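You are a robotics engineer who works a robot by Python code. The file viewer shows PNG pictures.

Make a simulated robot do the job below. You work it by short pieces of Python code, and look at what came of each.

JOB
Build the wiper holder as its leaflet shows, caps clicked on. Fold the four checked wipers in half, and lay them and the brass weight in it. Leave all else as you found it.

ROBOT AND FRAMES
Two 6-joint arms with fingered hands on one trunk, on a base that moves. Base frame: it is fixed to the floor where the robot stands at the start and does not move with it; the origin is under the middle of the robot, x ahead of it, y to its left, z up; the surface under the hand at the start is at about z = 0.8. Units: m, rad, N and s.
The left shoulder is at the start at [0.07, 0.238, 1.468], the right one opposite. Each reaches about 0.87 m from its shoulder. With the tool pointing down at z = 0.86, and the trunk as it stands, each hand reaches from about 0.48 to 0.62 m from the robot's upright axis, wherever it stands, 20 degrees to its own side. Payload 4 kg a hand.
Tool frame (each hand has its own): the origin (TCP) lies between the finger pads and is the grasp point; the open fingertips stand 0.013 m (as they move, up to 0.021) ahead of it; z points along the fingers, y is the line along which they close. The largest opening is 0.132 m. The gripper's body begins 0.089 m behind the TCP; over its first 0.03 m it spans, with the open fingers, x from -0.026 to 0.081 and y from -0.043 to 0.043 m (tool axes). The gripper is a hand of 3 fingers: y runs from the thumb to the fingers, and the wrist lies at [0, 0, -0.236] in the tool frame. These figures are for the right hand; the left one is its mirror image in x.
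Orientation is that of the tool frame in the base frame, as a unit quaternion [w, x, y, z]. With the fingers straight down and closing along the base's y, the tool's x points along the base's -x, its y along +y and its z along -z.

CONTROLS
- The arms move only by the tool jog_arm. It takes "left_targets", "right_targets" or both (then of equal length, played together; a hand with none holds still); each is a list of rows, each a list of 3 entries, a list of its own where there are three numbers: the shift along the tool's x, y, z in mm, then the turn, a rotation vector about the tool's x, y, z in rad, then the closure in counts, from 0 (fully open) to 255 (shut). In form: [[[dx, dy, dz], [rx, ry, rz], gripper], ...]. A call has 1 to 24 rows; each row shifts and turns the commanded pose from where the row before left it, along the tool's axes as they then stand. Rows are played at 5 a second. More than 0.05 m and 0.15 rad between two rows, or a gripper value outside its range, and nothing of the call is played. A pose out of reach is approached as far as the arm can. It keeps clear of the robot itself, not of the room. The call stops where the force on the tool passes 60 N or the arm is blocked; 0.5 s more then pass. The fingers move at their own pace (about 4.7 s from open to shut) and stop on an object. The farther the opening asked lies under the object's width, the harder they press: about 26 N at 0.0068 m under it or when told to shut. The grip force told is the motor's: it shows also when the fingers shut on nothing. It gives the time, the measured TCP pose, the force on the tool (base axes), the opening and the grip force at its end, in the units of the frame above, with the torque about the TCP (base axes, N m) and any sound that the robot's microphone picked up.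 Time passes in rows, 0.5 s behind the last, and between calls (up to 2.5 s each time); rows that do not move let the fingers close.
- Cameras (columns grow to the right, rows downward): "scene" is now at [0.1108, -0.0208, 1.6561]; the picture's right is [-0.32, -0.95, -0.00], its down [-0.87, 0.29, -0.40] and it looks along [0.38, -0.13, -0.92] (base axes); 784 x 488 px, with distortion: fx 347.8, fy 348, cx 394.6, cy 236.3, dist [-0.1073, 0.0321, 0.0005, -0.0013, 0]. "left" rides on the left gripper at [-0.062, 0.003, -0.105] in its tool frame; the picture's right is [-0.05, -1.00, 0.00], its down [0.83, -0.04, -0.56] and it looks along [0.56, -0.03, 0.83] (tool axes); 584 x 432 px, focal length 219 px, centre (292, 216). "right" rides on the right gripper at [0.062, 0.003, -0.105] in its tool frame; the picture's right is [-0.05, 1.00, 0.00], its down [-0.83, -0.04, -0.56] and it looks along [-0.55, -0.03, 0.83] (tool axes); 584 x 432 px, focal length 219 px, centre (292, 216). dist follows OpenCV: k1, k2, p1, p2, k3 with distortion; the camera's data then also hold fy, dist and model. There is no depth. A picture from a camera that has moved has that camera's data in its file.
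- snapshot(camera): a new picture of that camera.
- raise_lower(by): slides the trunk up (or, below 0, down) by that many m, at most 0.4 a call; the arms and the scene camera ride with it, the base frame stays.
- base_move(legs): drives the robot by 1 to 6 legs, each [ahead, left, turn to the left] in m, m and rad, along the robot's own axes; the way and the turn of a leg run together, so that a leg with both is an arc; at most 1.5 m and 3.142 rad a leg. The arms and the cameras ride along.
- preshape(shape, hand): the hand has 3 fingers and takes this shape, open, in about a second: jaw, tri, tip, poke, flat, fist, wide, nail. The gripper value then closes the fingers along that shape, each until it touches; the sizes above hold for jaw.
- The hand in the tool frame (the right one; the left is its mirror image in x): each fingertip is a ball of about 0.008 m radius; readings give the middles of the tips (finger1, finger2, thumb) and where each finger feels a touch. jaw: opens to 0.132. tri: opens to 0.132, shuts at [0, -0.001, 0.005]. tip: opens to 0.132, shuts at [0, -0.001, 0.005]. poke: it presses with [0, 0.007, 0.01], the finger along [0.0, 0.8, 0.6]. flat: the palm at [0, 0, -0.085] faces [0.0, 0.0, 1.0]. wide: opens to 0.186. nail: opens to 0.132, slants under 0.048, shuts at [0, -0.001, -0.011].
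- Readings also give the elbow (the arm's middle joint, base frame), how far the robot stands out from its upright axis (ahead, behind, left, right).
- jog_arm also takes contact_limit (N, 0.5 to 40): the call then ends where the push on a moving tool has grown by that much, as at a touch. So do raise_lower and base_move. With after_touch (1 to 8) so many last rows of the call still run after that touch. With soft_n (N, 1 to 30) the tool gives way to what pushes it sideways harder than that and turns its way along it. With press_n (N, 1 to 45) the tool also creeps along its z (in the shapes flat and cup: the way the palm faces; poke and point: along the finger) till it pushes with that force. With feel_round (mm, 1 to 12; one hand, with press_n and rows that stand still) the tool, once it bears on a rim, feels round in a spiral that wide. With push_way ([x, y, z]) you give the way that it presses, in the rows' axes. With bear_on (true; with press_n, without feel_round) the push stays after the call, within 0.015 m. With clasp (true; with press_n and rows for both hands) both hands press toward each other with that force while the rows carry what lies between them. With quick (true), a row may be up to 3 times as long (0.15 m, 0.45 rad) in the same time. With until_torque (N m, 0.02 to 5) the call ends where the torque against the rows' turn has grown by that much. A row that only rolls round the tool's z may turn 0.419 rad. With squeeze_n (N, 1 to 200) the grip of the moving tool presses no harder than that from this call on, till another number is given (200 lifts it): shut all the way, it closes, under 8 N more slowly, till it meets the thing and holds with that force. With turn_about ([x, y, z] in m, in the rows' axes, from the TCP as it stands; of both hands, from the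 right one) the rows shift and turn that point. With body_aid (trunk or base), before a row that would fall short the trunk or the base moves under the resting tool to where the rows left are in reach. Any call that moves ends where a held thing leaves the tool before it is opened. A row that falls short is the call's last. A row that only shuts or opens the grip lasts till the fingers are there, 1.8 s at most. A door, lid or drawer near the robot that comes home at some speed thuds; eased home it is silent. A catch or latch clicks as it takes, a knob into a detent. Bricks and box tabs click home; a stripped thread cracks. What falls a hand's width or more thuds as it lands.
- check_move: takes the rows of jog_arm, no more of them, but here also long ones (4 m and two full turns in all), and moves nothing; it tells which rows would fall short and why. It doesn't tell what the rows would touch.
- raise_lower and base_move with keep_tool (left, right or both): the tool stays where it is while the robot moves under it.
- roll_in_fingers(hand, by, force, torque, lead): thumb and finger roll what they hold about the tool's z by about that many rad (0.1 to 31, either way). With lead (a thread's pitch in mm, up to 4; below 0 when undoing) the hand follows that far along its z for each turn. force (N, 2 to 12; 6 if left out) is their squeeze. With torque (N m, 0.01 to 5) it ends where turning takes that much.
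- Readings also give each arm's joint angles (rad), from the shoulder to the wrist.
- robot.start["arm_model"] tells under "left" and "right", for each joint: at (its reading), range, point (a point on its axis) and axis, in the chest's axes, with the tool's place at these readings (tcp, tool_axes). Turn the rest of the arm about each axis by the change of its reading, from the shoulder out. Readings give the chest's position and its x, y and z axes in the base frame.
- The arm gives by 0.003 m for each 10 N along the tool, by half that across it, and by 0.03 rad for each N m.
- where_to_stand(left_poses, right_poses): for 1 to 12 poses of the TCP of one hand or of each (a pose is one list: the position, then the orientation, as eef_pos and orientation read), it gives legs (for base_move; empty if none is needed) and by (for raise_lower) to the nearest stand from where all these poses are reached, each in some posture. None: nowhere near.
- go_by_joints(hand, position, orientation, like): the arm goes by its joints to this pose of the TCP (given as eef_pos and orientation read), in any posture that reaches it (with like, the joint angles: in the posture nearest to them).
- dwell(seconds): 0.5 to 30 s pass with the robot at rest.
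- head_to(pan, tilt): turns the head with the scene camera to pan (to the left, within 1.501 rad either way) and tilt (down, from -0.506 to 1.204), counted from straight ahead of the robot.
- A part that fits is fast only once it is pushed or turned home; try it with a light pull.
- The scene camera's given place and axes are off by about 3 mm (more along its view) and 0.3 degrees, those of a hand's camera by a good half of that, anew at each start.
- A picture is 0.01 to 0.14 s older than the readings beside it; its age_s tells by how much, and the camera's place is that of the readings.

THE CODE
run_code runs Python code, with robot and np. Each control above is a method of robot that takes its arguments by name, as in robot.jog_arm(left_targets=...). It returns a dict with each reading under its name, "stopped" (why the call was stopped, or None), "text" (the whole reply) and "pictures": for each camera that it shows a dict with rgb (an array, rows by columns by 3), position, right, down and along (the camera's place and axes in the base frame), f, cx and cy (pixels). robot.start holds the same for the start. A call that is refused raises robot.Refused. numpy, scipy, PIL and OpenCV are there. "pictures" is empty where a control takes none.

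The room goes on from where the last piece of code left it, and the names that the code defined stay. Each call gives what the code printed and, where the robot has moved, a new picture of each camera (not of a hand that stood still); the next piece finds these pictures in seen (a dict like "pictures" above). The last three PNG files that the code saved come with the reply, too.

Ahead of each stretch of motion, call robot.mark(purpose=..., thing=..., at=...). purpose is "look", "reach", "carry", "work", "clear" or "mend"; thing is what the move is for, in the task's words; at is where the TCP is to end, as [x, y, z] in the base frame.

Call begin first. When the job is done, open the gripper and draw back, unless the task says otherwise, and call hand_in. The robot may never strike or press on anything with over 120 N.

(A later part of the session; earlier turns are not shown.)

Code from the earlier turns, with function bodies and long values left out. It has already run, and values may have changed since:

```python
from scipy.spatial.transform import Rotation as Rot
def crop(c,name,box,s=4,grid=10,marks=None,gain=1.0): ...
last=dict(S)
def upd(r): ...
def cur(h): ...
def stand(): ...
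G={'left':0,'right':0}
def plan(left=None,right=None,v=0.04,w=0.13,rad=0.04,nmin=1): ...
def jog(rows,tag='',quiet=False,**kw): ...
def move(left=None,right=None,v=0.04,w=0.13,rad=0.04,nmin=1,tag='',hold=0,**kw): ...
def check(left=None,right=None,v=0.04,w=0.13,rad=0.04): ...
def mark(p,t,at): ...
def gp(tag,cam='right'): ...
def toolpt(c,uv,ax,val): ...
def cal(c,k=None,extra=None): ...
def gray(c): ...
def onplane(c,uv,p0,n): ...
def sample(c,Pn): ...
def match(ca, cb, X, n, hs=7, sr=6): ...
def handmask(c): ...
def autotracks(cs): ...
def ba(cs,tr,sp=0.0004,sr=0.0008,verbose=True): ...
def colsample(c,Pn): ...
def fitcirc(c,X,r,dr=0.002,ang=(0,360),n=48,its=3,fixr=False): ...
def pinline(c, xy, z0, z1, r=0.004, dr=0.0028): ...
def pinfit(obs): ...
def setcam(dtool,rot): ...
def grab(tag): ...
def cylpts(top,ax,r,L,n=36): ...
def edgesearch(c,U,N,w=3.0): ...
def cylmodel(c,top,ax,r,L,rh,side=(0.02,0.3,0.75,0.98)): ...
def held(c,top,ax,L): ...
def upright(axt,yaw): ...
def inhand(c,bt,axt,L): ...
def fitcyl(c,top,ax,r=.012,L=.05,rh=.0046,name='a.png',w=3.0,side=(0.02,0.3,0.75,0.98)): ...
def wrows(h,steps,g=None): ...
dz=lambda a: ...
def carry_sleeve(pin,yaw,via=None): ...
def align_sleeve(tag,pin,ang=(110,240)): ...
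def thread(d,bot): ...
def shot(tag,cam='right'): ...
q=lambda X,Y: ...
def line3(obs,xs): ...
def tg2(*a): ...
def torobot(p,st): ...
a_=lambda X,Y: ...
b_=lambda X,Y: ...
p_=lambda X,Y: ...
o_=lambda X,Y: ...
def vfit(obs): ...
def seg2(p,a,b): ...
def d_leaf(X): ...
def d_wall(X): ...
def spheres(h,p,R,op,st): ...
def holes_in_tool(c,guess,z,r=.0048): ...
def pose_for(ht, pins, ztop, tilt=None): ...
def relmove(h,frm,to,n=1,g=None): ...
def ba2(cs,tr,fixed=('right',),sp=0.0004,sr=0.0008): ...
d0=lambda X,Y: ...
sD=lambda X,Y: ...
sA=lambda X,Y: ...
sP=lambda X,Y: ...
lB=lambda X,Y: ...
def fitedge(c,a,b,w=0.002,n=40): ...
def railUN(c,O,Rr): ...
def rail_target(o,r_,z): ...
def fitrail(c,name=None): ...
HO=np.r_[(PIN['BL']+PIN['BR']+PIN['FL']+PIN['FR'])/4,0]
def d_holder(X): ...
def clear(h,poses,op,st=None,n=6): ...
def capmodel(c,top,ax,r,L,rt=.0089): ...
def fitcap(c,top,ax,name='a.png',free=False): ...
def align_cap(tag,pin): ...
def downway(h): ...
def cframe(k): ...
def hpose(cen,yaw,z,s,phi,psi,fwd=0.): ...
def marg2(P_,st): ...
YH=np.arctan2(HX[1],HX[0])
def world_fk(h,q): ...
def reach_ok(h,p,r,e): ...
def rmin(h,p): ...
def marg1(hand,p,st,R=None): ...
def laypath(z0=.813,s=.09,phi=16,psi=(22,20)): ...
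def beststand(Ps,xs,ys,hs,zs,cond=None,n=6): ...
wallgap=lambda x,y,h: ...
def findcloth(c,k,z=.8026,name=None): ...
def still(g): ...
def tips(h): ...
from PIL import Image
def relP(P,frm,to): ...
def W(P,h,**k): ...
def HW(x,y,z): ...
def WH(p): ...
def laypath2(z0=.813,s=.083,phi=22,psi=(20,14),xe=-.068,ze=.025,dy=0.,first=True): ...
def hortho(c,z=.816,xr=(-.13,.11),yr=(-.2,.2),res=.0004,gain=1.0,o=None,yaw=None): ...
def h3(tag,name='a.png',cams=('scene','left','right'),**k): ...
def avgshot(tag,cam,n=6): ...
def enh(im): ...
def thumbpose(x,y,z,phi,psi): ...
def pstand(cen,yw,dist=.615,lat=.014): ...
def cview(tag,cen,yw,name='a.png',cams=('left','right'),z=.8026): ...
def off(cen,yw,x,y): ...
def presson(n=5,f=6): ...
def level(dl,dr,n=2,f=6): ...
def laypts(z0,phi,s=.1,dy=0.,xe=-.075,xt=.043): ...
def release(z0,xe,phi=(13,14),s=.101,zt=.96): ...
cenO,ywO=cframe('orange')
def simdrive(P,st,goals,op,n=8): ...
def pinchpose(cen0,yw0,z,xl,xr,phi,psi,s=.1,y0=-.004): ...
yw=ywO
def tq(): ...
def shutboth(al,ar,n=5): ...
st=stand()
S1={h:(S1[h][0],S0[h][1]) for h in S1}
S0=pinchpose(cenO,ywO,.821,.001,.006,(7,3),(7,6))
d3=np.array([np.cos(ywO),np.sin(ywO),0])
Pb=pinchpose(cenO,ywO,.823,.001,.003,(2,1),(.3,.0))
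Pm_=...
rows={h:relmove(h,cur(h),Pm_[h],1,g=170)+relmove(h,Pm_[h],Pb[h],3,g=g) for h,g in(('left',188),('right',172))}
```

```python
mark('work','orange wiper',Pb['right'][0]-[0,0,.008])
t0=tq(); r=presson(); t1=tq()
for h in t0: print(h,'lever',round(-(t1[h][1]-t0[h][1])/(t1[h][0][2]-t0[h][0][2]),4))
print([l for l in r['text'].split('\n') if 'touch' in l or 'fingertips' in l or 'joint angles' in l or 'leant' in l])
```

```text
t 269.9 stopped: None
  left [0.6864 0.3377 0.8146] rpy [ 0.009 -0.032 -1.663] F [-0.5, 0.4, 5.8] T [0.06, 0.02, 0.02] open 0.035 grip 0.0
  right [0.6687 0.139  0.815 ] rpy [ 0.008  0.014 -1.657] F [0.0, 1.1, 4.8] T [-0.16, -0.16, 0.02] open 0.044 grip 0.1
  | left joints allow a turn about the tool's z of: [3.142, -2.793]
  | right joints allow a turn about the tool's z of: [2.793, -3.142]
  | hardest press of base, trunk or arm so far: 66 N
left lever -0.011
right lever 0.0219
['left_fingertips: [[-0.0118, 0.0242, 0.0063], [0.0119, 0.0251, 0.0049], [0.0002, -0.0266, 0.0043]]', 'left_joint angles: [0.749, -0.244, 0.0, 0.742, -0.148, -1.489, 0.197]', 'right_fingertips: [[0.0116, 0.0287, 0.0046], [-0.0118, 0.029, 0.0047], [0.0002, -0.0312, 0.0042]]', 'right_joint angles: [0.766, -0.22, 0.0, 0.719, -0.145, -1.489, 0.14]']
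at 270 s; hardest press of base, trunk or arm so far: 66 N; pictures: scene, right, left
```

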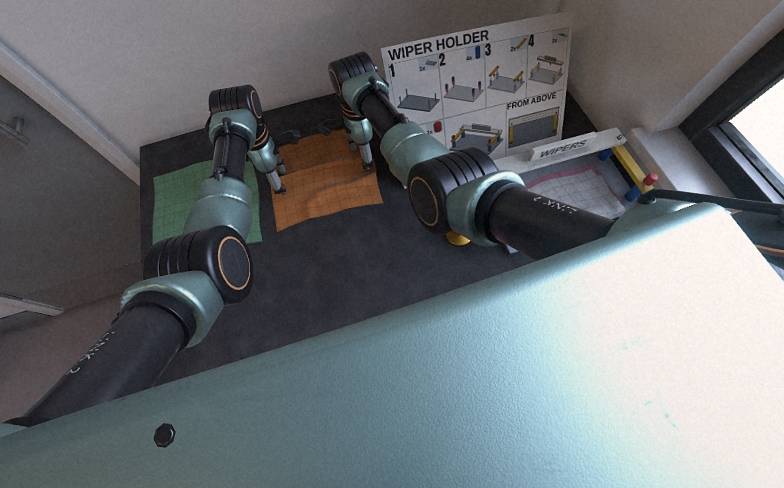

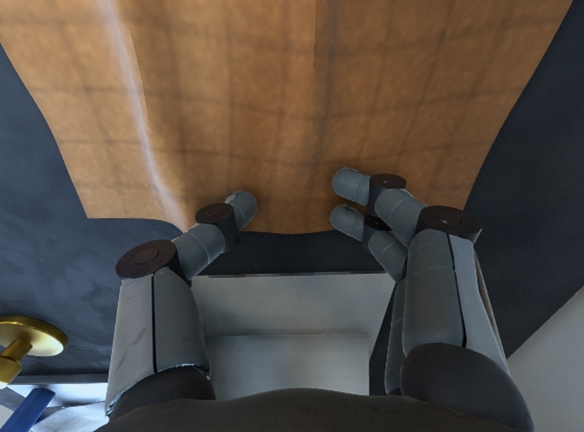

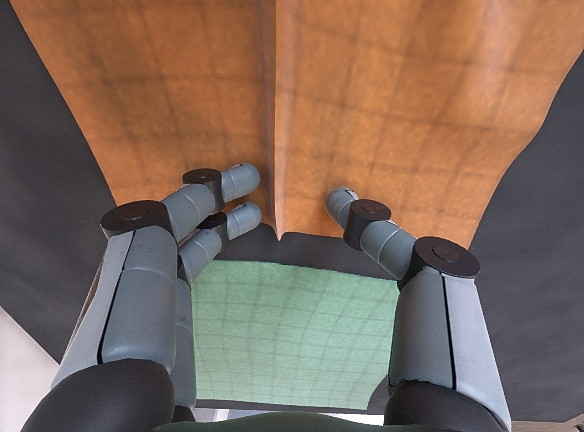

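```python
def shutboth(al,ar,n=7,sq=20):
    rows={}
    for h,a in(('left',al),('right',ar)):
        p,R=cur(h); l=np.array([-np.sin(yw),np.cos(yw),0]); rv=R.T@(-l*np.radians(a))
        rows[h]=[[[0,0,0],[float(x) for x in rv],G[h]],still(G[h]),still(G[h])]+[still(255)]*n
    r=jog(rows,press_n=6,squeeze_n=sq)
    print([l for l in r['text'].split('\n') if 'touch' in l or 'fingertips' in l or 'mean' in l]); return r
r=shutboth(-.3,.15)
for cam in('left','right','scene'): shot('O6',cam)
cview('O6',cenO,ywO)
```

```text
t 274.4 stopped: None
  left [0.686  0.3373 0.8116] rpy [ 0.002 -0.034 -1.661] F [-0.6, -0.3, 5.7] T [-0.06, 0.03, 0.02] open 0.003 grip 19.7
  right [0.6688 0.1391 0.8143] rpy [ 0.008  0.017 -1.657] F [0.2, 0.7, 6.4] T [-0.07, -0.09, 0.02] open 0.0075 grip 19.7
  | left joints allow a turn about the tool's z of: [3.142, -2.793]
  | right joints allow a turn about the tool's z of: [2.793, -3.142]
  | hardest press of base, trunk or arm so far: 66 N
['left_mean force: [0.2, 0.13, 5.35]', 'left_fingertips: [[-0.0113, -0.0064, 0.0024], [0.0114, -0.0002, 0.0005], [-0.0004, -0.0059, -0.0001]]', 'right_mean force: [0.66, 0.74, 5.85]', 'right_fingertips: [[0.0123, 0.0096, 0.0047], [-0.0126, 0.0166, 0.0028], [-0.0004, -0.003, 0.0012]]']
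at 274 s; hardest press of base, trunk or arm so far: 66 N; pictures: scene, right, left, a.png
```

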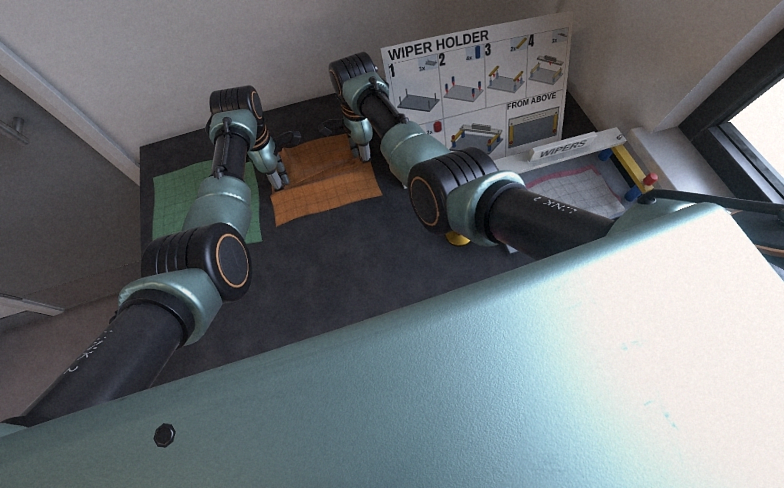

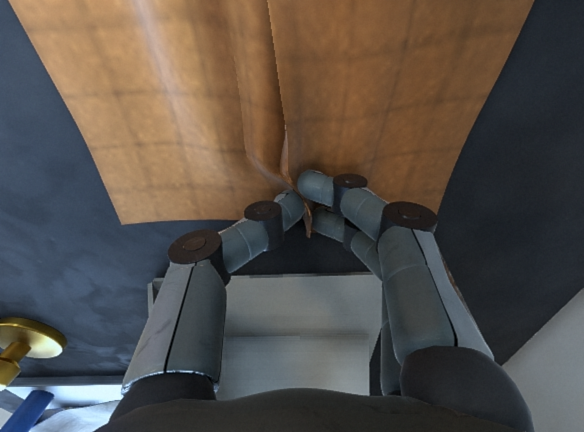

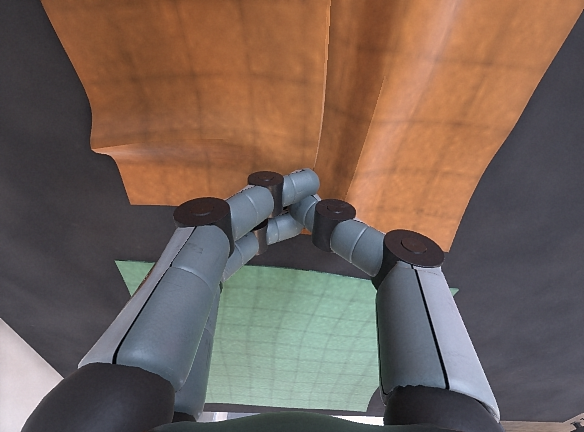

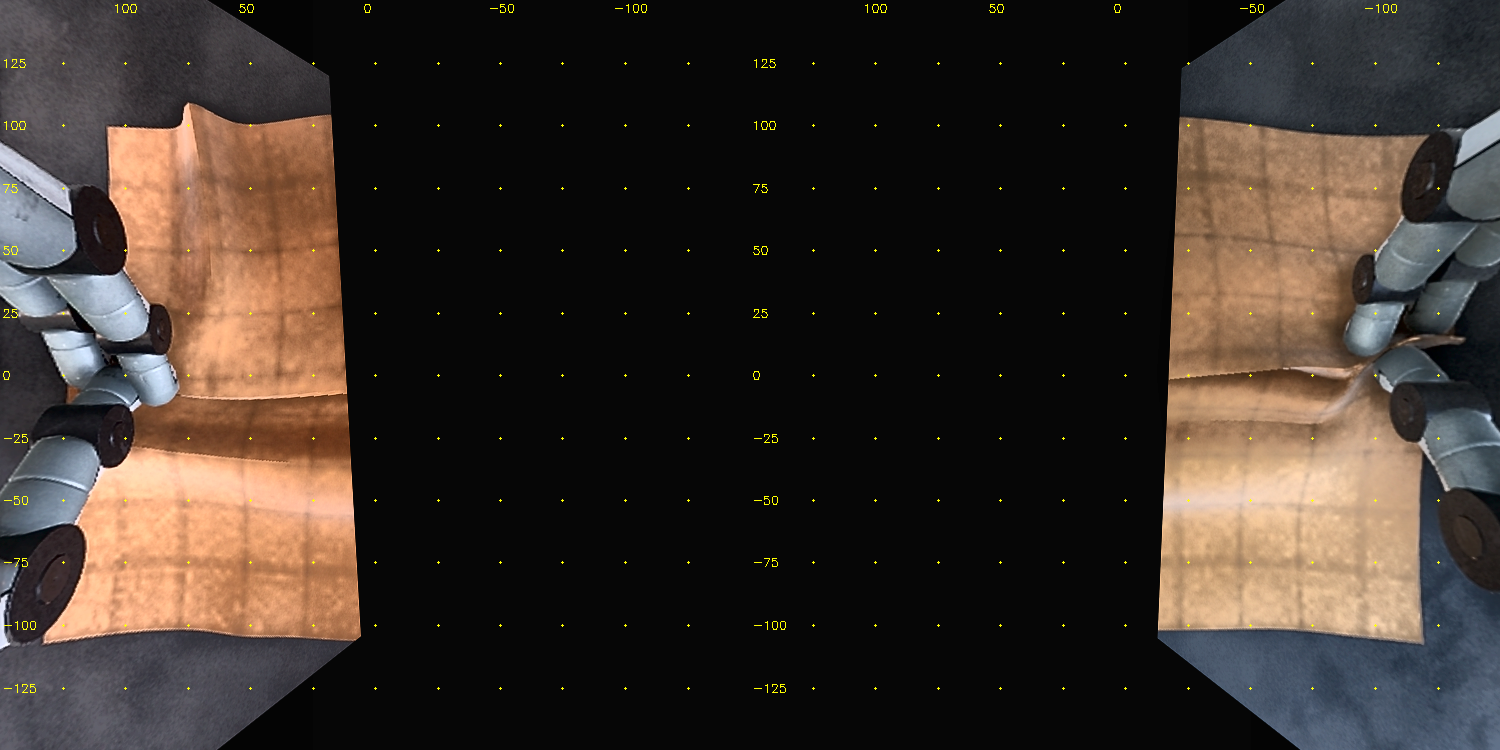

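```python
st=stand()
def laypts(z0,s=.1005,dy=0.,xe=-.072,xt=.044,k=0):
    pts=[(-.016,z0+.165,(5,5),12),(xt,z0+.138,(3,2),16),(xt-.002,z0+.116,(3,2),16),(.005,z0+.093,(6,3),14),(-.035,z0+.062,(10,6),10),(xe+.01,z0+.034,(13,9),7),(xe,z0+.024,(13,10),6)]
    return [hpose(HW(0,dy,0),YH,z,s,phi,ps,x) for x,z,phi,ps in pts]
for LS in((-0.265,-0.052,-0.335,st[3]),(-0.267,-0.055,-0.345,st[3]),(-0.272,-0.058,-0.335,st[3])):
    Pe=hpose(HO,YH,1.04,0.1005,(6,6),13,-0.016)
    print(LS,marg2(Pe,LS),[marg2(P,LS) for P in laypts(.83)])
LS=(-0.267,-0.055,-0.34,st[3]); Pc=relP(Pe,LS,st)
P0=pinchpose(cenO,ywO,.86,.002,.004,(3,2),(1,1)); Pm=pinchpose(cenO,ywO,.94,.012,.018,(5,4),(5,5),y0=.008)
print(marg2(P0,st),marg2(Pm,st),marg2(Pc,st))
wl=[W(P0,'left',v=.015),W(Pm,'left',v=.022),W(Pc,'left',v=.028)]; wr=[W(P0,'right',v=.015),W(Pm,'right',v=.022),W(Pc,'right',v=.028)]
_,ps=plan(wl,wr); clear('right',ps['right'],0,st,n=4)
print(np.min([marg2({'left':a,'right':b},st) for a,b in zip(ps['left'],ps['right'])],0))
simdrive(Pc,st,[(-0.21,0.29,-0.15),LS[:3]],0,n=5)
crop(gp('O6','left'),'a.png',(220,140,380,270),s=7,gain=1.3)
```

```text
(-0.265, -0.052, -0.335, 1.3095) [0.096, 0.049] [[0.08, 0.04], [0.153, 0.006], [0.146, -0.001], [0.1, 0.047], [0.077, 0.034], [0.065, 0.039], [0.053, 0.041]]
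(-0.267, -0.055, -0.345, 1.3095) [0.094, 0.036] [[0.099, 0.028], [0.17, -0.006], [0.162, -0.014], [0.117, 0.038], [0.095, 0.025], [0.084, 0.029], [0.071, 0.03]]
(-0.272, -0.058, -0.335, 1.3095) [0.107, 0.043] [[0.105, 0.036], [0.175, -0.013], [0.168, -0.02], [0.123, 0.045], [0.101, 0.033], [0.09, 0.037], [0.078, 0.038]]
[0.069, 0.048] [0.079, 0.03] [0.097, 0.04]
[(0.0217, ('leaf', 'wrist'), 0), (0.0326, ('leaf', 'palm'), 2), (0.0411, ('leaf', 'fore'), 0), (0.044, ('leaf', 'pip'), 3)]
[0.066 0.03 ]
([0.01, 0.31, -0.12], (0.076, 'leaf', 'right', 'dip'), [0.68, 0.17, 1.04])
([-0.05, 0.3, -0.13], (0.081, 'leaf', 'right', 'dip'), [0.62, 0.16, 1.04])
([-0.1, 0.3, -0.14], (0.108, 'leaf', 'right', 'dip'), [0.56, 0.15, 1.04])
([-0.16, 0.29, -0.14], (0.145, 'leaf', 'right', 'tip'), [0.51, 0.14, 1.04])
([-0.21, 0.29, -0.15], (0.188, 'leaf', 'right', 'tip'), [0.45, 0.13, 1.04])
([-0.22, 0.22, -0.19], (0.167, 'holder', 'right', 'tip'), [0.44, 0.04, 1.04])
([-0.22, 0.15, -0.23], (0.132, 'holder', 'right', 'tip'), [0.42, -0.06, 1.04])
([-0.24, 0.08, -0.26], (0.115, 'holder', 'right', 'tip'), [0.4, -0.15, 1.04])
([-0.25, 0.01, -0.3], (0.119, 'holder', 'right', 'tip'), [0.38, -0.24, 1.04])
([-0.27, -0.06, -0.34], (0.125, 'wall', 'right', 'pip'), [0.35, -0.33, 1.04])
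at 274 s; hardest press of base, trunk or arm so far: 66 N; pictures: a.png
```

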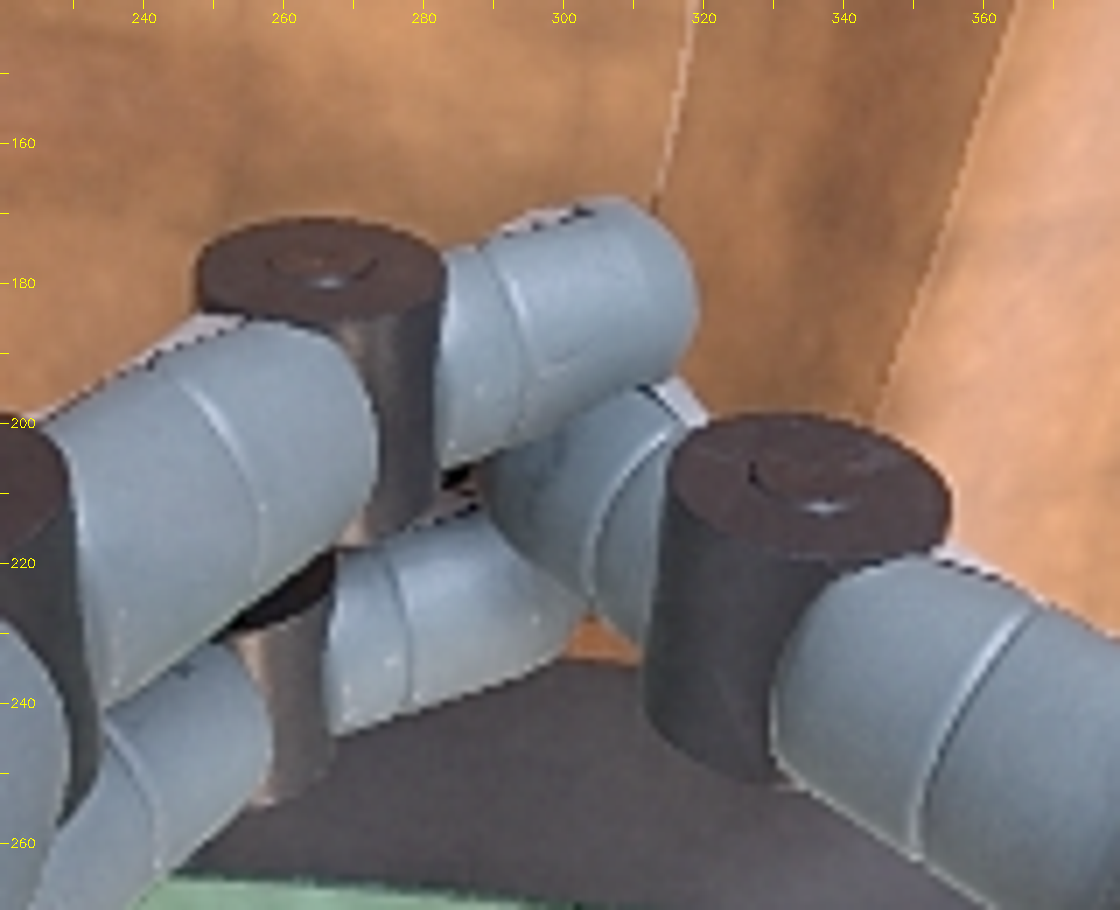

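```python
mark('carry','orange wiper',Pe['right'][0])
P0=pinchpose(cenO,ywO,.865,.002,.004,(3,2),(1,1))
r=move([W(P0,'left')],[W(P0,'right')],v=.014)
for cam in('left','right','scene'): shot('O7',cam)
crop(gp('O7','scene'),'a.png',(250,110,400,240),s=7,gain=1.4)
```

```text
t 275.4 stopped: stopped in row 4 (left hand): the held thing left the tool; the commanded pose is now the measured one
  left [0.6858 0.3375 0.8422] rpy [ 0.012 -0.049 -1.662] F [-0.1, -0.2, -0.7] T [0.02, -0.03, 0.01] open 0.0 grip 0.1
  right [0.6675 0.1381 0.8434] rpy [ 0.005  0.026 -1.657] F [0.1, 0.2, -0.8] T [-0.01, 0.01, 0.0] open 0.006 grip 20.4
  | left joints allow a turn about the tool's z of: [3.142, -2.793]
  | right joints allow a turn about the tool's z of: [2.793, -3.142]
  | hardest press of base, trunk or arm so far: 66 N
  | stopped in row 4 (left hand): the held thing left the tool; the commanded pose is now the measured one
at 275 s; hardest press of base, trunk or arm so far: 66 N; pictures: scene, right, left, a.png
```

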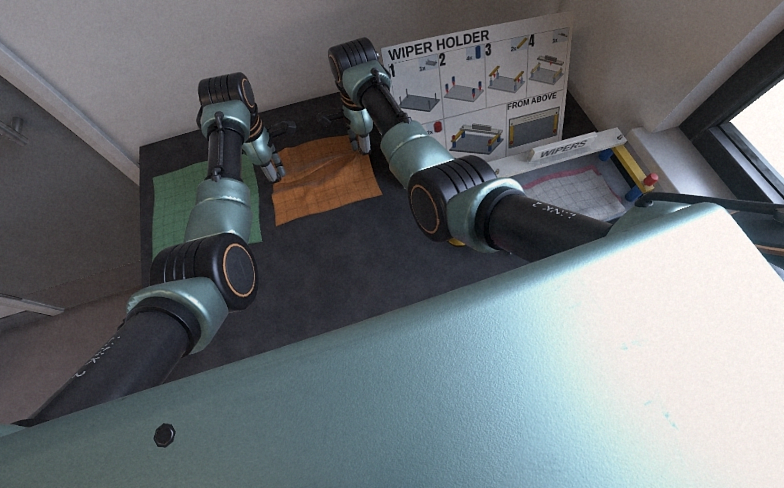

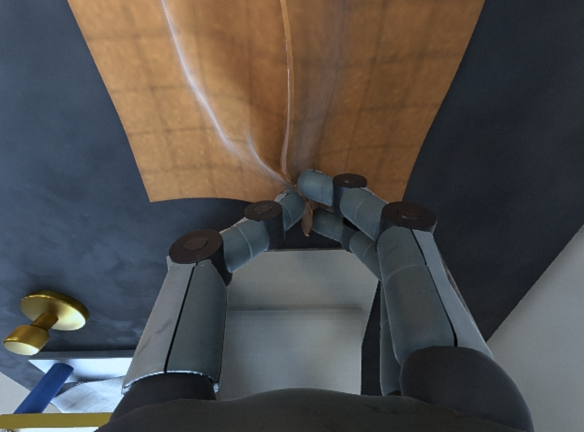

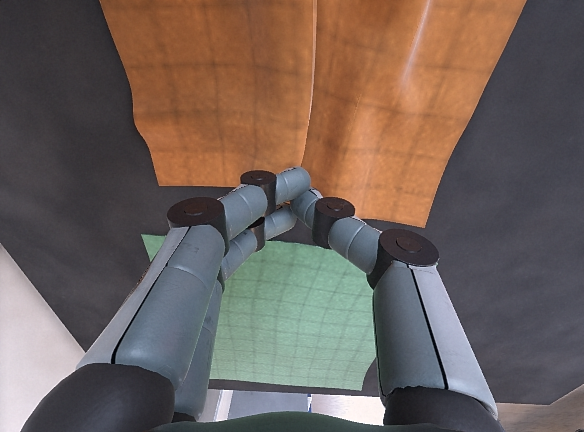

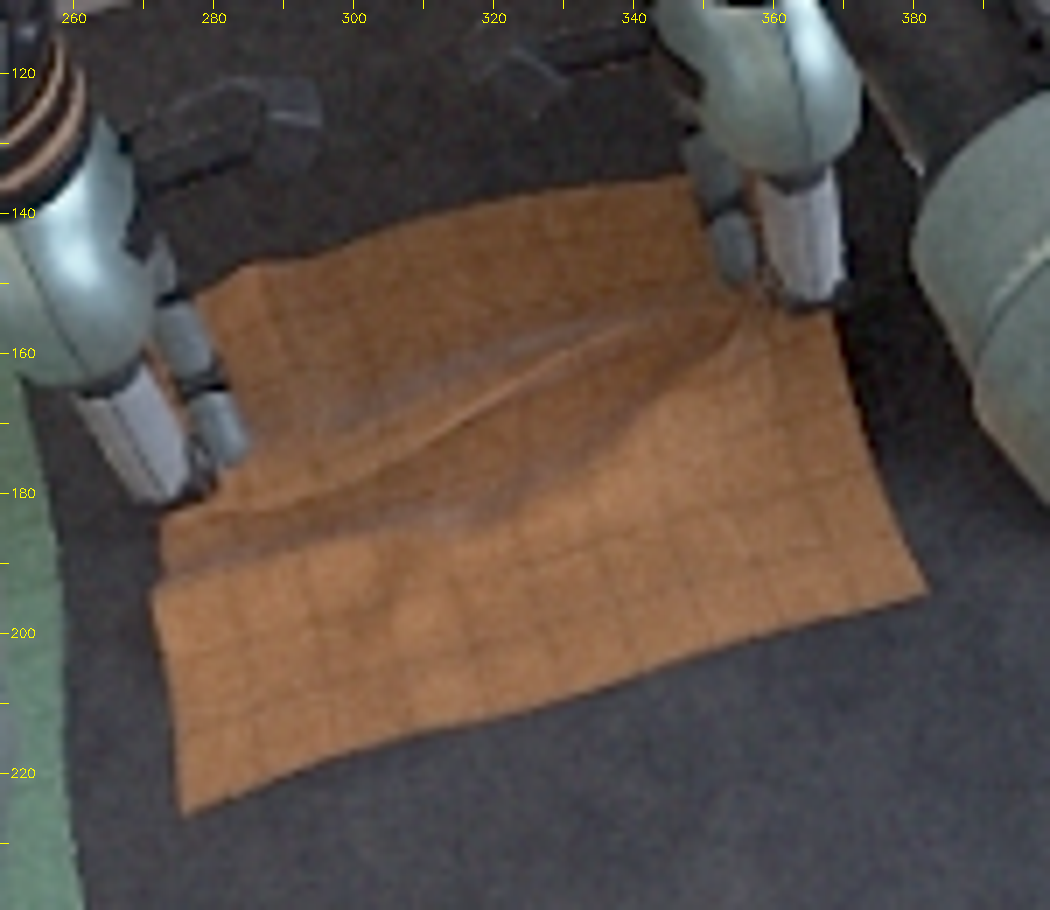

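```python
for cam in('left','right','scene'): avgshot('O8',cam,6)
Image.fromarray(np.hstack([enh(hortho(gp('O8',c),z=.8026,xr=(-.13,.13),yr=(-.02,.15),res=.00028,o=cenO,yaw=ywO)) for c in('left','scene')])).save('a.png')
crop(enh(gp('O8','left')['rgb']),'b.png',(120,0,520,260),s=3,gain=1.1)
crop(enh(gp('O8','scene')['rgb']),'c.png',(255,135,345,230),s=11,gain=1.3)
print(last['left_fingertips'],last['right_fingertips'])
```

```text
[[-0.0118, -0.0002, 0.0045], [0.0121, 0.005, 0.0046], [-0.0003, -0.0081, 0.0034]] [[0.0123, 0.0103, 0.0054], [-0.0119, 0.0164, 0.0032], [-0.0002, -0.0022, 0.002]]
at 275 s; hardest press of base, trunk or arm so far: 66 N; pictures: a.png, b.png, c.png
```

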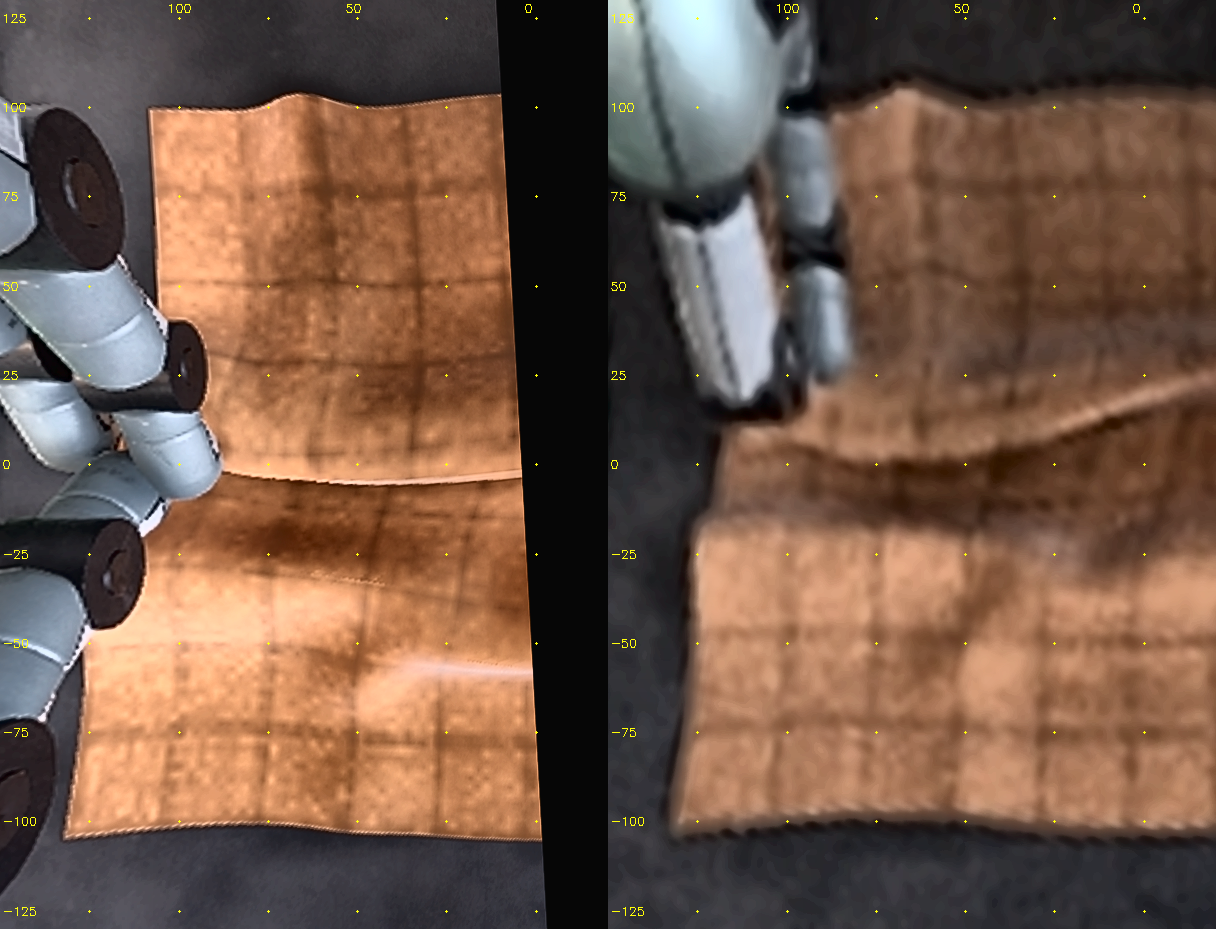

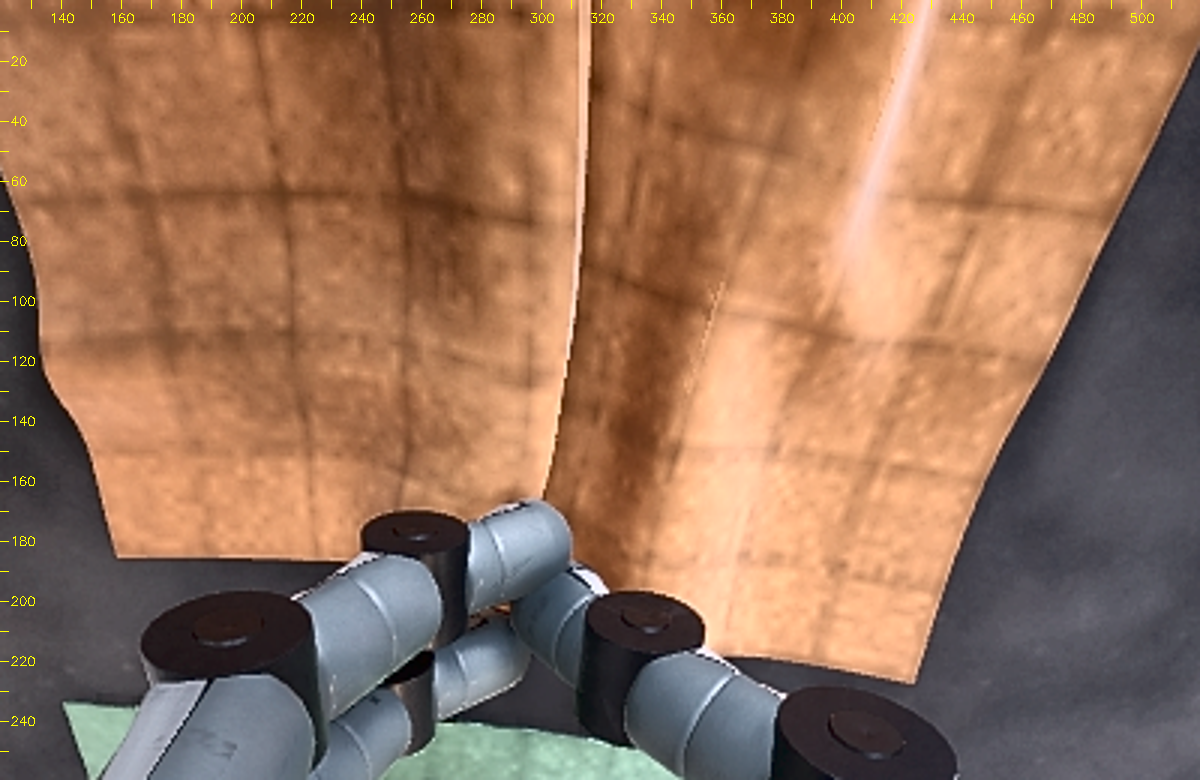

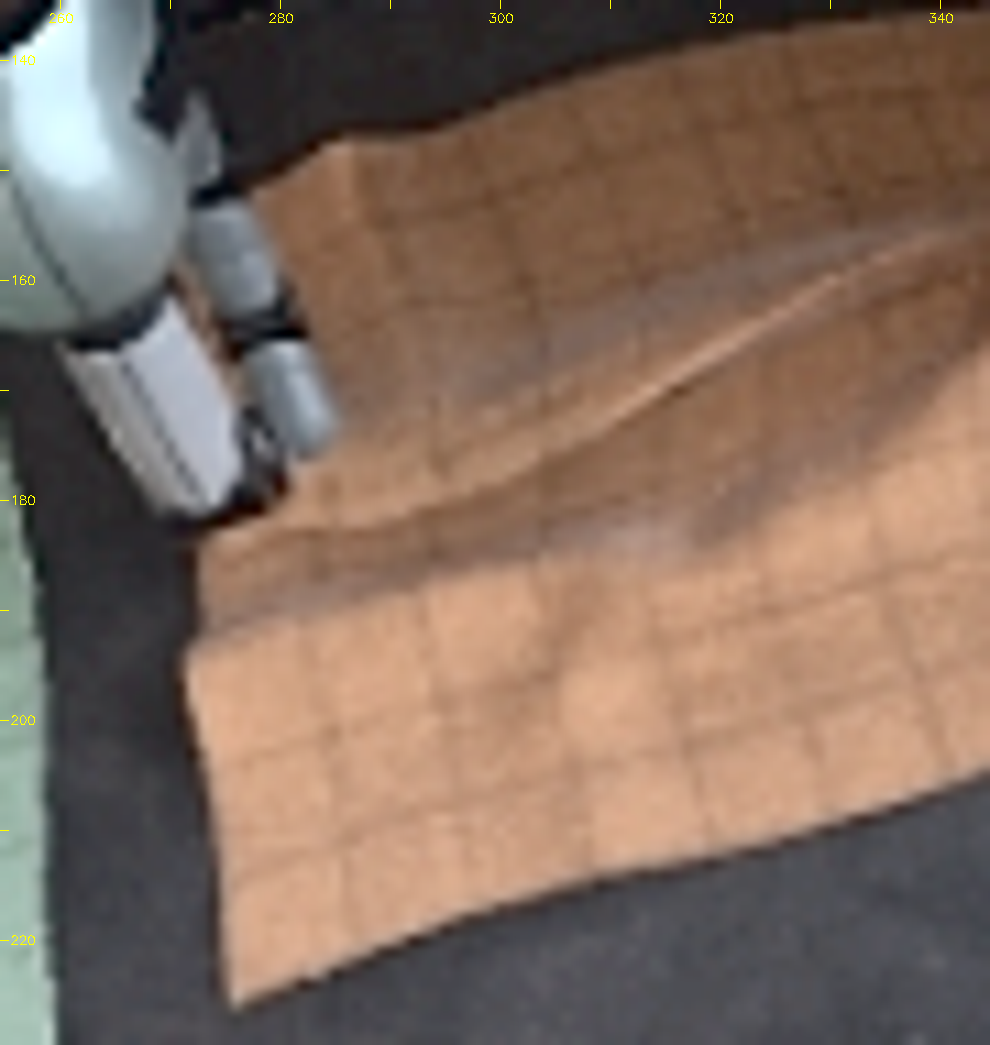

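```python
st=stand()
RL=hpose(cenO,ywO-0.02,.83,.1,1.5,0.0)['left'][1]
pL=np.r_[off(cenO,ywO,.001,.089),.829]
print(marg1('left',pL,st,RL),marg1('left',pL-[0,0,.017],st,RL))
mark('mend','orange wiper',pL-[0,0,.014])
rows=[still(202)]+relmove('left',cur('left'),(pL,RL),2,g=202)
r=jog({'left':rows})
t0=tq(); r=jog({'left':[still(202)]*8},press_n=7); t1=tq()
h='left'; print(h,'lever',round(-(t1[h][1]-t0[h][1])/(t1[h][0][2]-t0[h][0][2]),4))
print([l for l in r['text'].split('\n') if 'touch' in l or 'fingertips' in l or 'leant' in l])
for cam in('left','scene'): shot('O9',cam)
crop(enh(gp('O9','left')['rgb']),'b.png',(120,0,520,260),s=3,gain=1.1)
```

```text
0.0696880301172007 0.0487767006915194
t 277.2 stopped: None
  left [0.6848 0.3304 0.8288] rpy [-0.001 -0.026 -1.692] F [-0.3, -0.1, 0.2] T [0.02, -0.06, 0.02] open 0.0272 grip 0.0
  | left joints allow a turn about the tool's z of: [3.142, -2.793]
  | hardest press of base, trunk or arm so far: 66 N
t 278.9 stopped: None
  left [0.6856 0.3301 0.8141] rpy [ 0.002 -0.025 -1.692] F [-0.6, 0.8, 7.7] T [0.07, -0.03, 0.0] open 0.0285 grip 0.1
  | left joints allow a turn about the tool's z of: [3.142, -2.793]
  | hardest press of base, trunk or arm so far: 66 N
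left lever -0.0046
['left_fingertips: [[-0.0122, 0.0216, 0.0054], [0.0119, 0.0206, 0.005], [0.0, -0.0233, 0.0044]]', 'right_fingertips: [[0.0123, 0.0103, 0.0054], [-0.0119, 0.0164, 0.0032], [-0.0002, -0.0022, 0.002]]']
at 279 s; hardest press of base, trunk or arm so far: 66 N; pictures: scene, left, b.png
```

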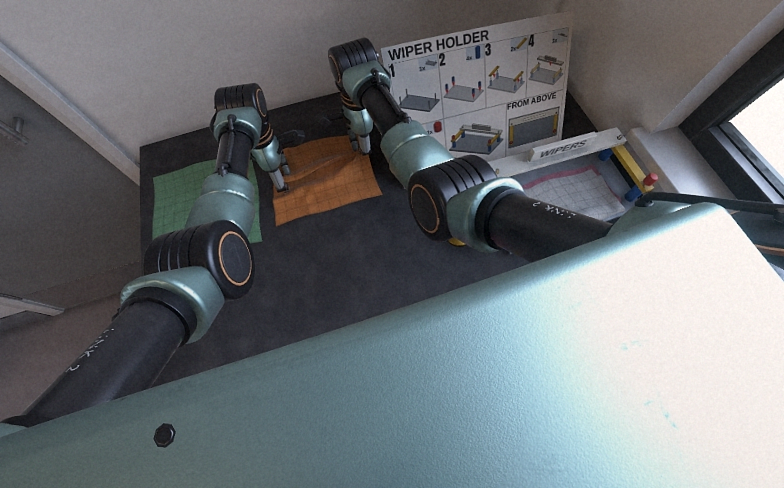

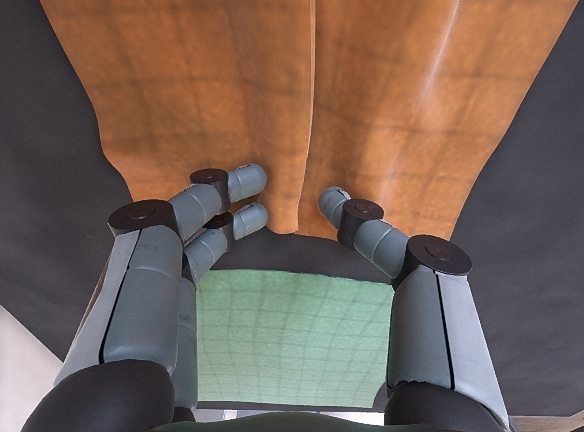

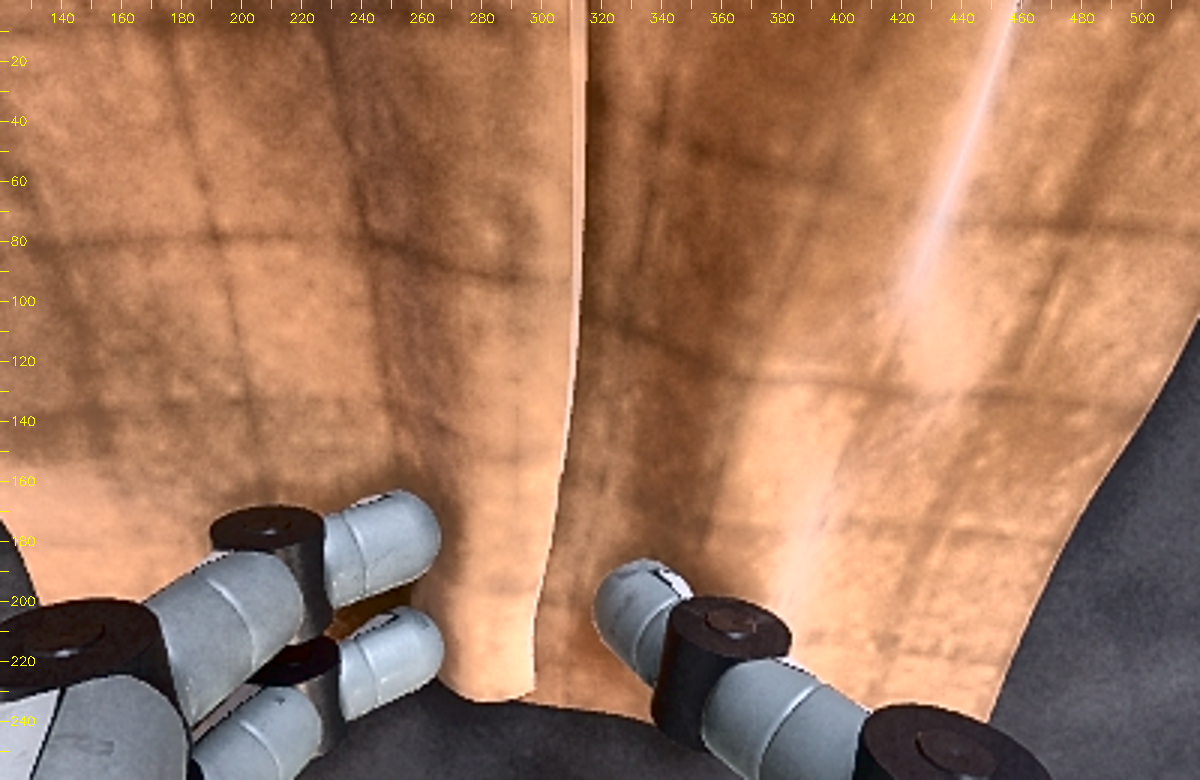

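```python
p,R=cur('left'); l=np.array([-np.sin(yw),np.cos(yw),0]); rv=R.T@(-l*np.radians(-.5))
r=jog({'left':[[[0,0,0],[float(x) for x in rv],202],still(202),still(202)]+[still(255)]*6},press_n=7,squeeze_n=20)
print([l for l in r['text'].split('\n') if 'touch' in l or 'fingertips' in l or 'mean' in l])
for cam in('left','scene'): shot('O10',cam)
crop(enh(gp('O10','left')['rgb']),'b.png',(120,0,520,260),s=3,gain=1.1)
```

```text
t 282.9 stopped: None
  left [0.6876 0.3292 0.8127] rpy [-0.001 -0.026 -1.691] F [2.5, -1.0, 7.2] T [0.0, -0.12, 0.01] open 0.0055 grip 20.1
  | left joints allow a turn about the tool's z of: [3.142, -2.793]
  | hardest press of base, trunk or arm so far: 66 N
['left_mean force: [1.05, -0.35, 6.53]', 'left_fingertips: [[-0.0123, 0.008, 0.0042], [0.012, 0.0102, 0.0013], [0.0003, -0.0017, -0.0005]]', 'right_mean force: [-0.15, 0.64, -0.74]', 'right_fingertips: [[0.0123, 0.0103, 0.0054], [-0.0119, 0.0164, 0.0032], [-0.0002, -0.0022, 0.002]]']
at 283 s; hardest press of base, trunk or arm so far: 66 N; pictures: scene, left, b.png
```

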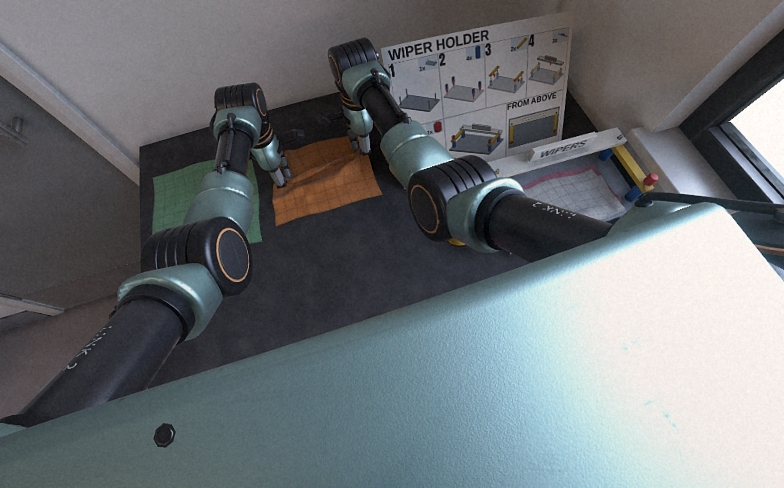

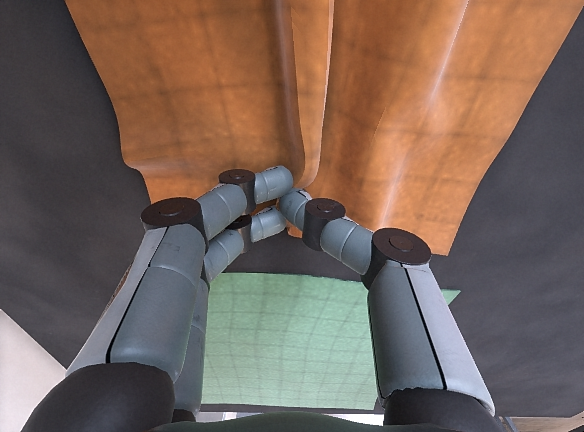

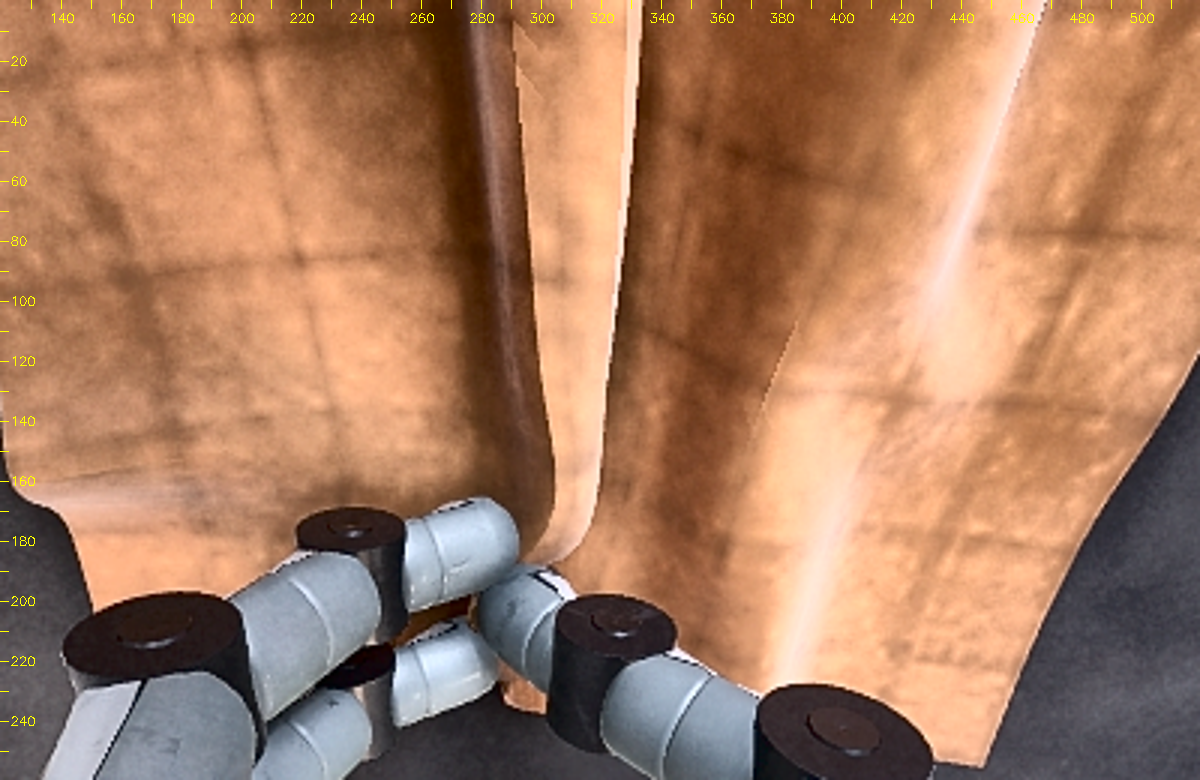

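```python
mark('carry','orange wiper',Pe['right'][0])
r=jog({'left':wrows('left',[[0,0,.005],[0,0,.008],[0,0,.011],[0,0,.011],[0,0,.01]]),'right':wrows('right',[[0,0,0],[0,0,0],[0,0,.003],[0,0,.005],[0,0,.006]])})
for cam in('left','right','scene'): shot('O11',cam)
crop(gp('O11','scene'),'a.png',(250,110,400,240),s=7,gain=1.4)
print(last['left_fingertips'],last['right_fingertips'])
```

```text
t 284.4 stopped: None
  left [0.6847 0.3305 0.8539] rpy [-0.01  -0.026 -1.692] F [-0.3, 0.1, -0.2] T [-0.03, -0.05, 0.01] open 0.003 grip 19.9
  right [0.6668 0.138  0.8567] rpy [ 0.005  0.026 -1.657] F [-0.2, 0.6, -0.6] T [-0.06, -0.05, 0.01] open 0.0057 grip 20.1
  | left joints allow a turn about the tool's z of: [3.142, -2.793]
  | right joints allow a turn about the tool's z of: [2.793, -3.142]
  | hardest press of base, trunk or arm so far: 66 N
[[-0.0114, 0.0072, 0.0041], [0.011, 0.0089, 0.0029], [-0.0004, -0.0017, 0.0011]] [[0.0123, 0.0103, 0.0054], [-0.0119, 0.0164, 0.0032], [-0.0002, -0.0022, 0.002]]
at 284 s; hardest press of base, trunk or arm so far: 66 N; pictures: scene, right, left, a.png
```

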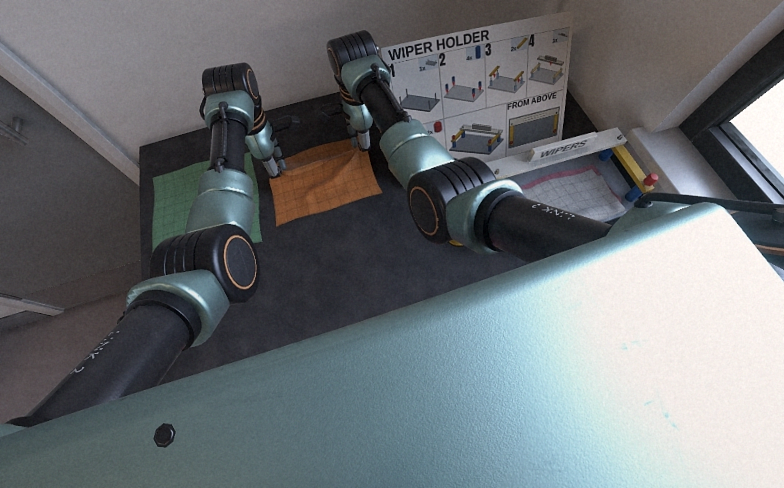

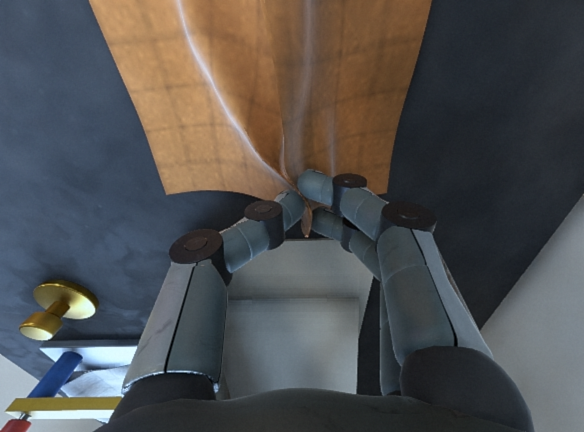

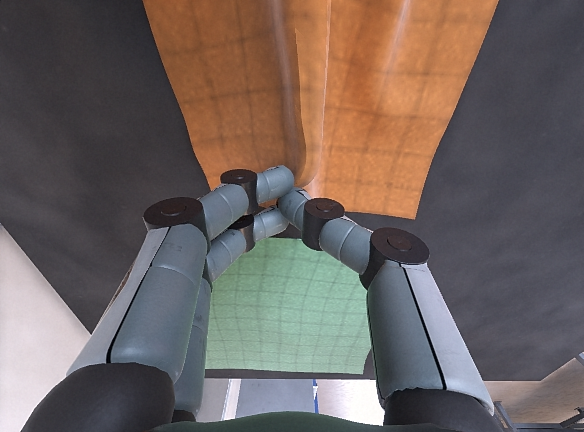

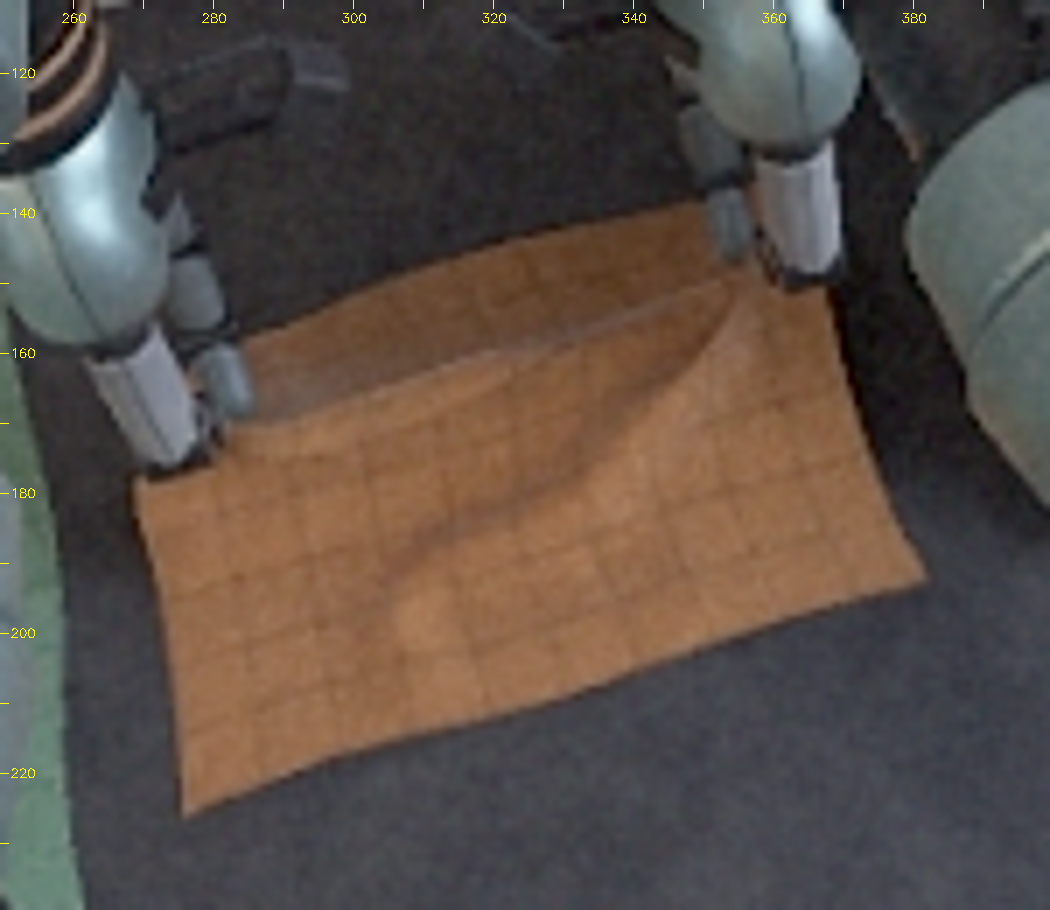

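```python
st=stand(); sO=np.linalg.norm((cur('left')[0]-cur('right')[0])[:2])/2; print(sO)
LS=(-0.262,-0.05,-0.335,st[3])
Pe=hpose(HW(0,-.003,0),YH,1.05,sO+.0005,(7,7),12,-0.016); Pc=relP(Pe,LS,st)
Pm=pinchpose(cenO,ywO,.94,.012,.016,(5,4),(4,4),s=sO,y0=.002)
wl=[W(Pm,'left',v=.02),W(Pc,'left',v=.028)]; wr=[W(Pm,'right',v=.02),W(Pc,'right',v=.028)]
_,ps=plan(wl,wr); clear('right',ps['right'],0,st,n=3)
mm=np.min([marg2({'left':a,'right':b},st) for a,b in zip(ps['left'],ps['right'])],0); print(mm)
if mm.min()>.025:
    r=move(wl,wr)
    for cam in('left','right','scene'): shot('O12',cam)
    crop(gp('O12','scene'),'a.png',(200,40,400,200),s=6,gain=1.4)
```

```text
0.09666522125356151
[(0.0271, ('leaf', 'wrist'), 0), (0.0332, ('leaf', 'palm'), 0), (0.0437, ('leaf', 'pip'), 1)]
[0.063 0.038]
t 286.9 stopped: None
  left [0.7056 0.3658 1.0508] rpy [ 0.21  -0.116 -1.488] F [-0.2, 0.0, 0.0] T [0.01, -0.02, 0.02] open 0.0027 grip 19.8
  right [0.7271 0.173  1.0511] rpy [ 0.214  0.119 -1.441] F [-0.4, 0.7, -0.8] T [-0.08, -0.11, -0.04] open 0.0057 grip 19.9
  | left joints allow a turn about the tool's z of: [3.142, -2.618]
  | right joints allow a turn about the tool's z of: [2.967, -2.967]
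  | hardest press of base, trunk or arm so far: 66 N
at 288 s; hardest press of base, trunk or arm so far: 66 N; pictures: scene, right, left, a.png
```

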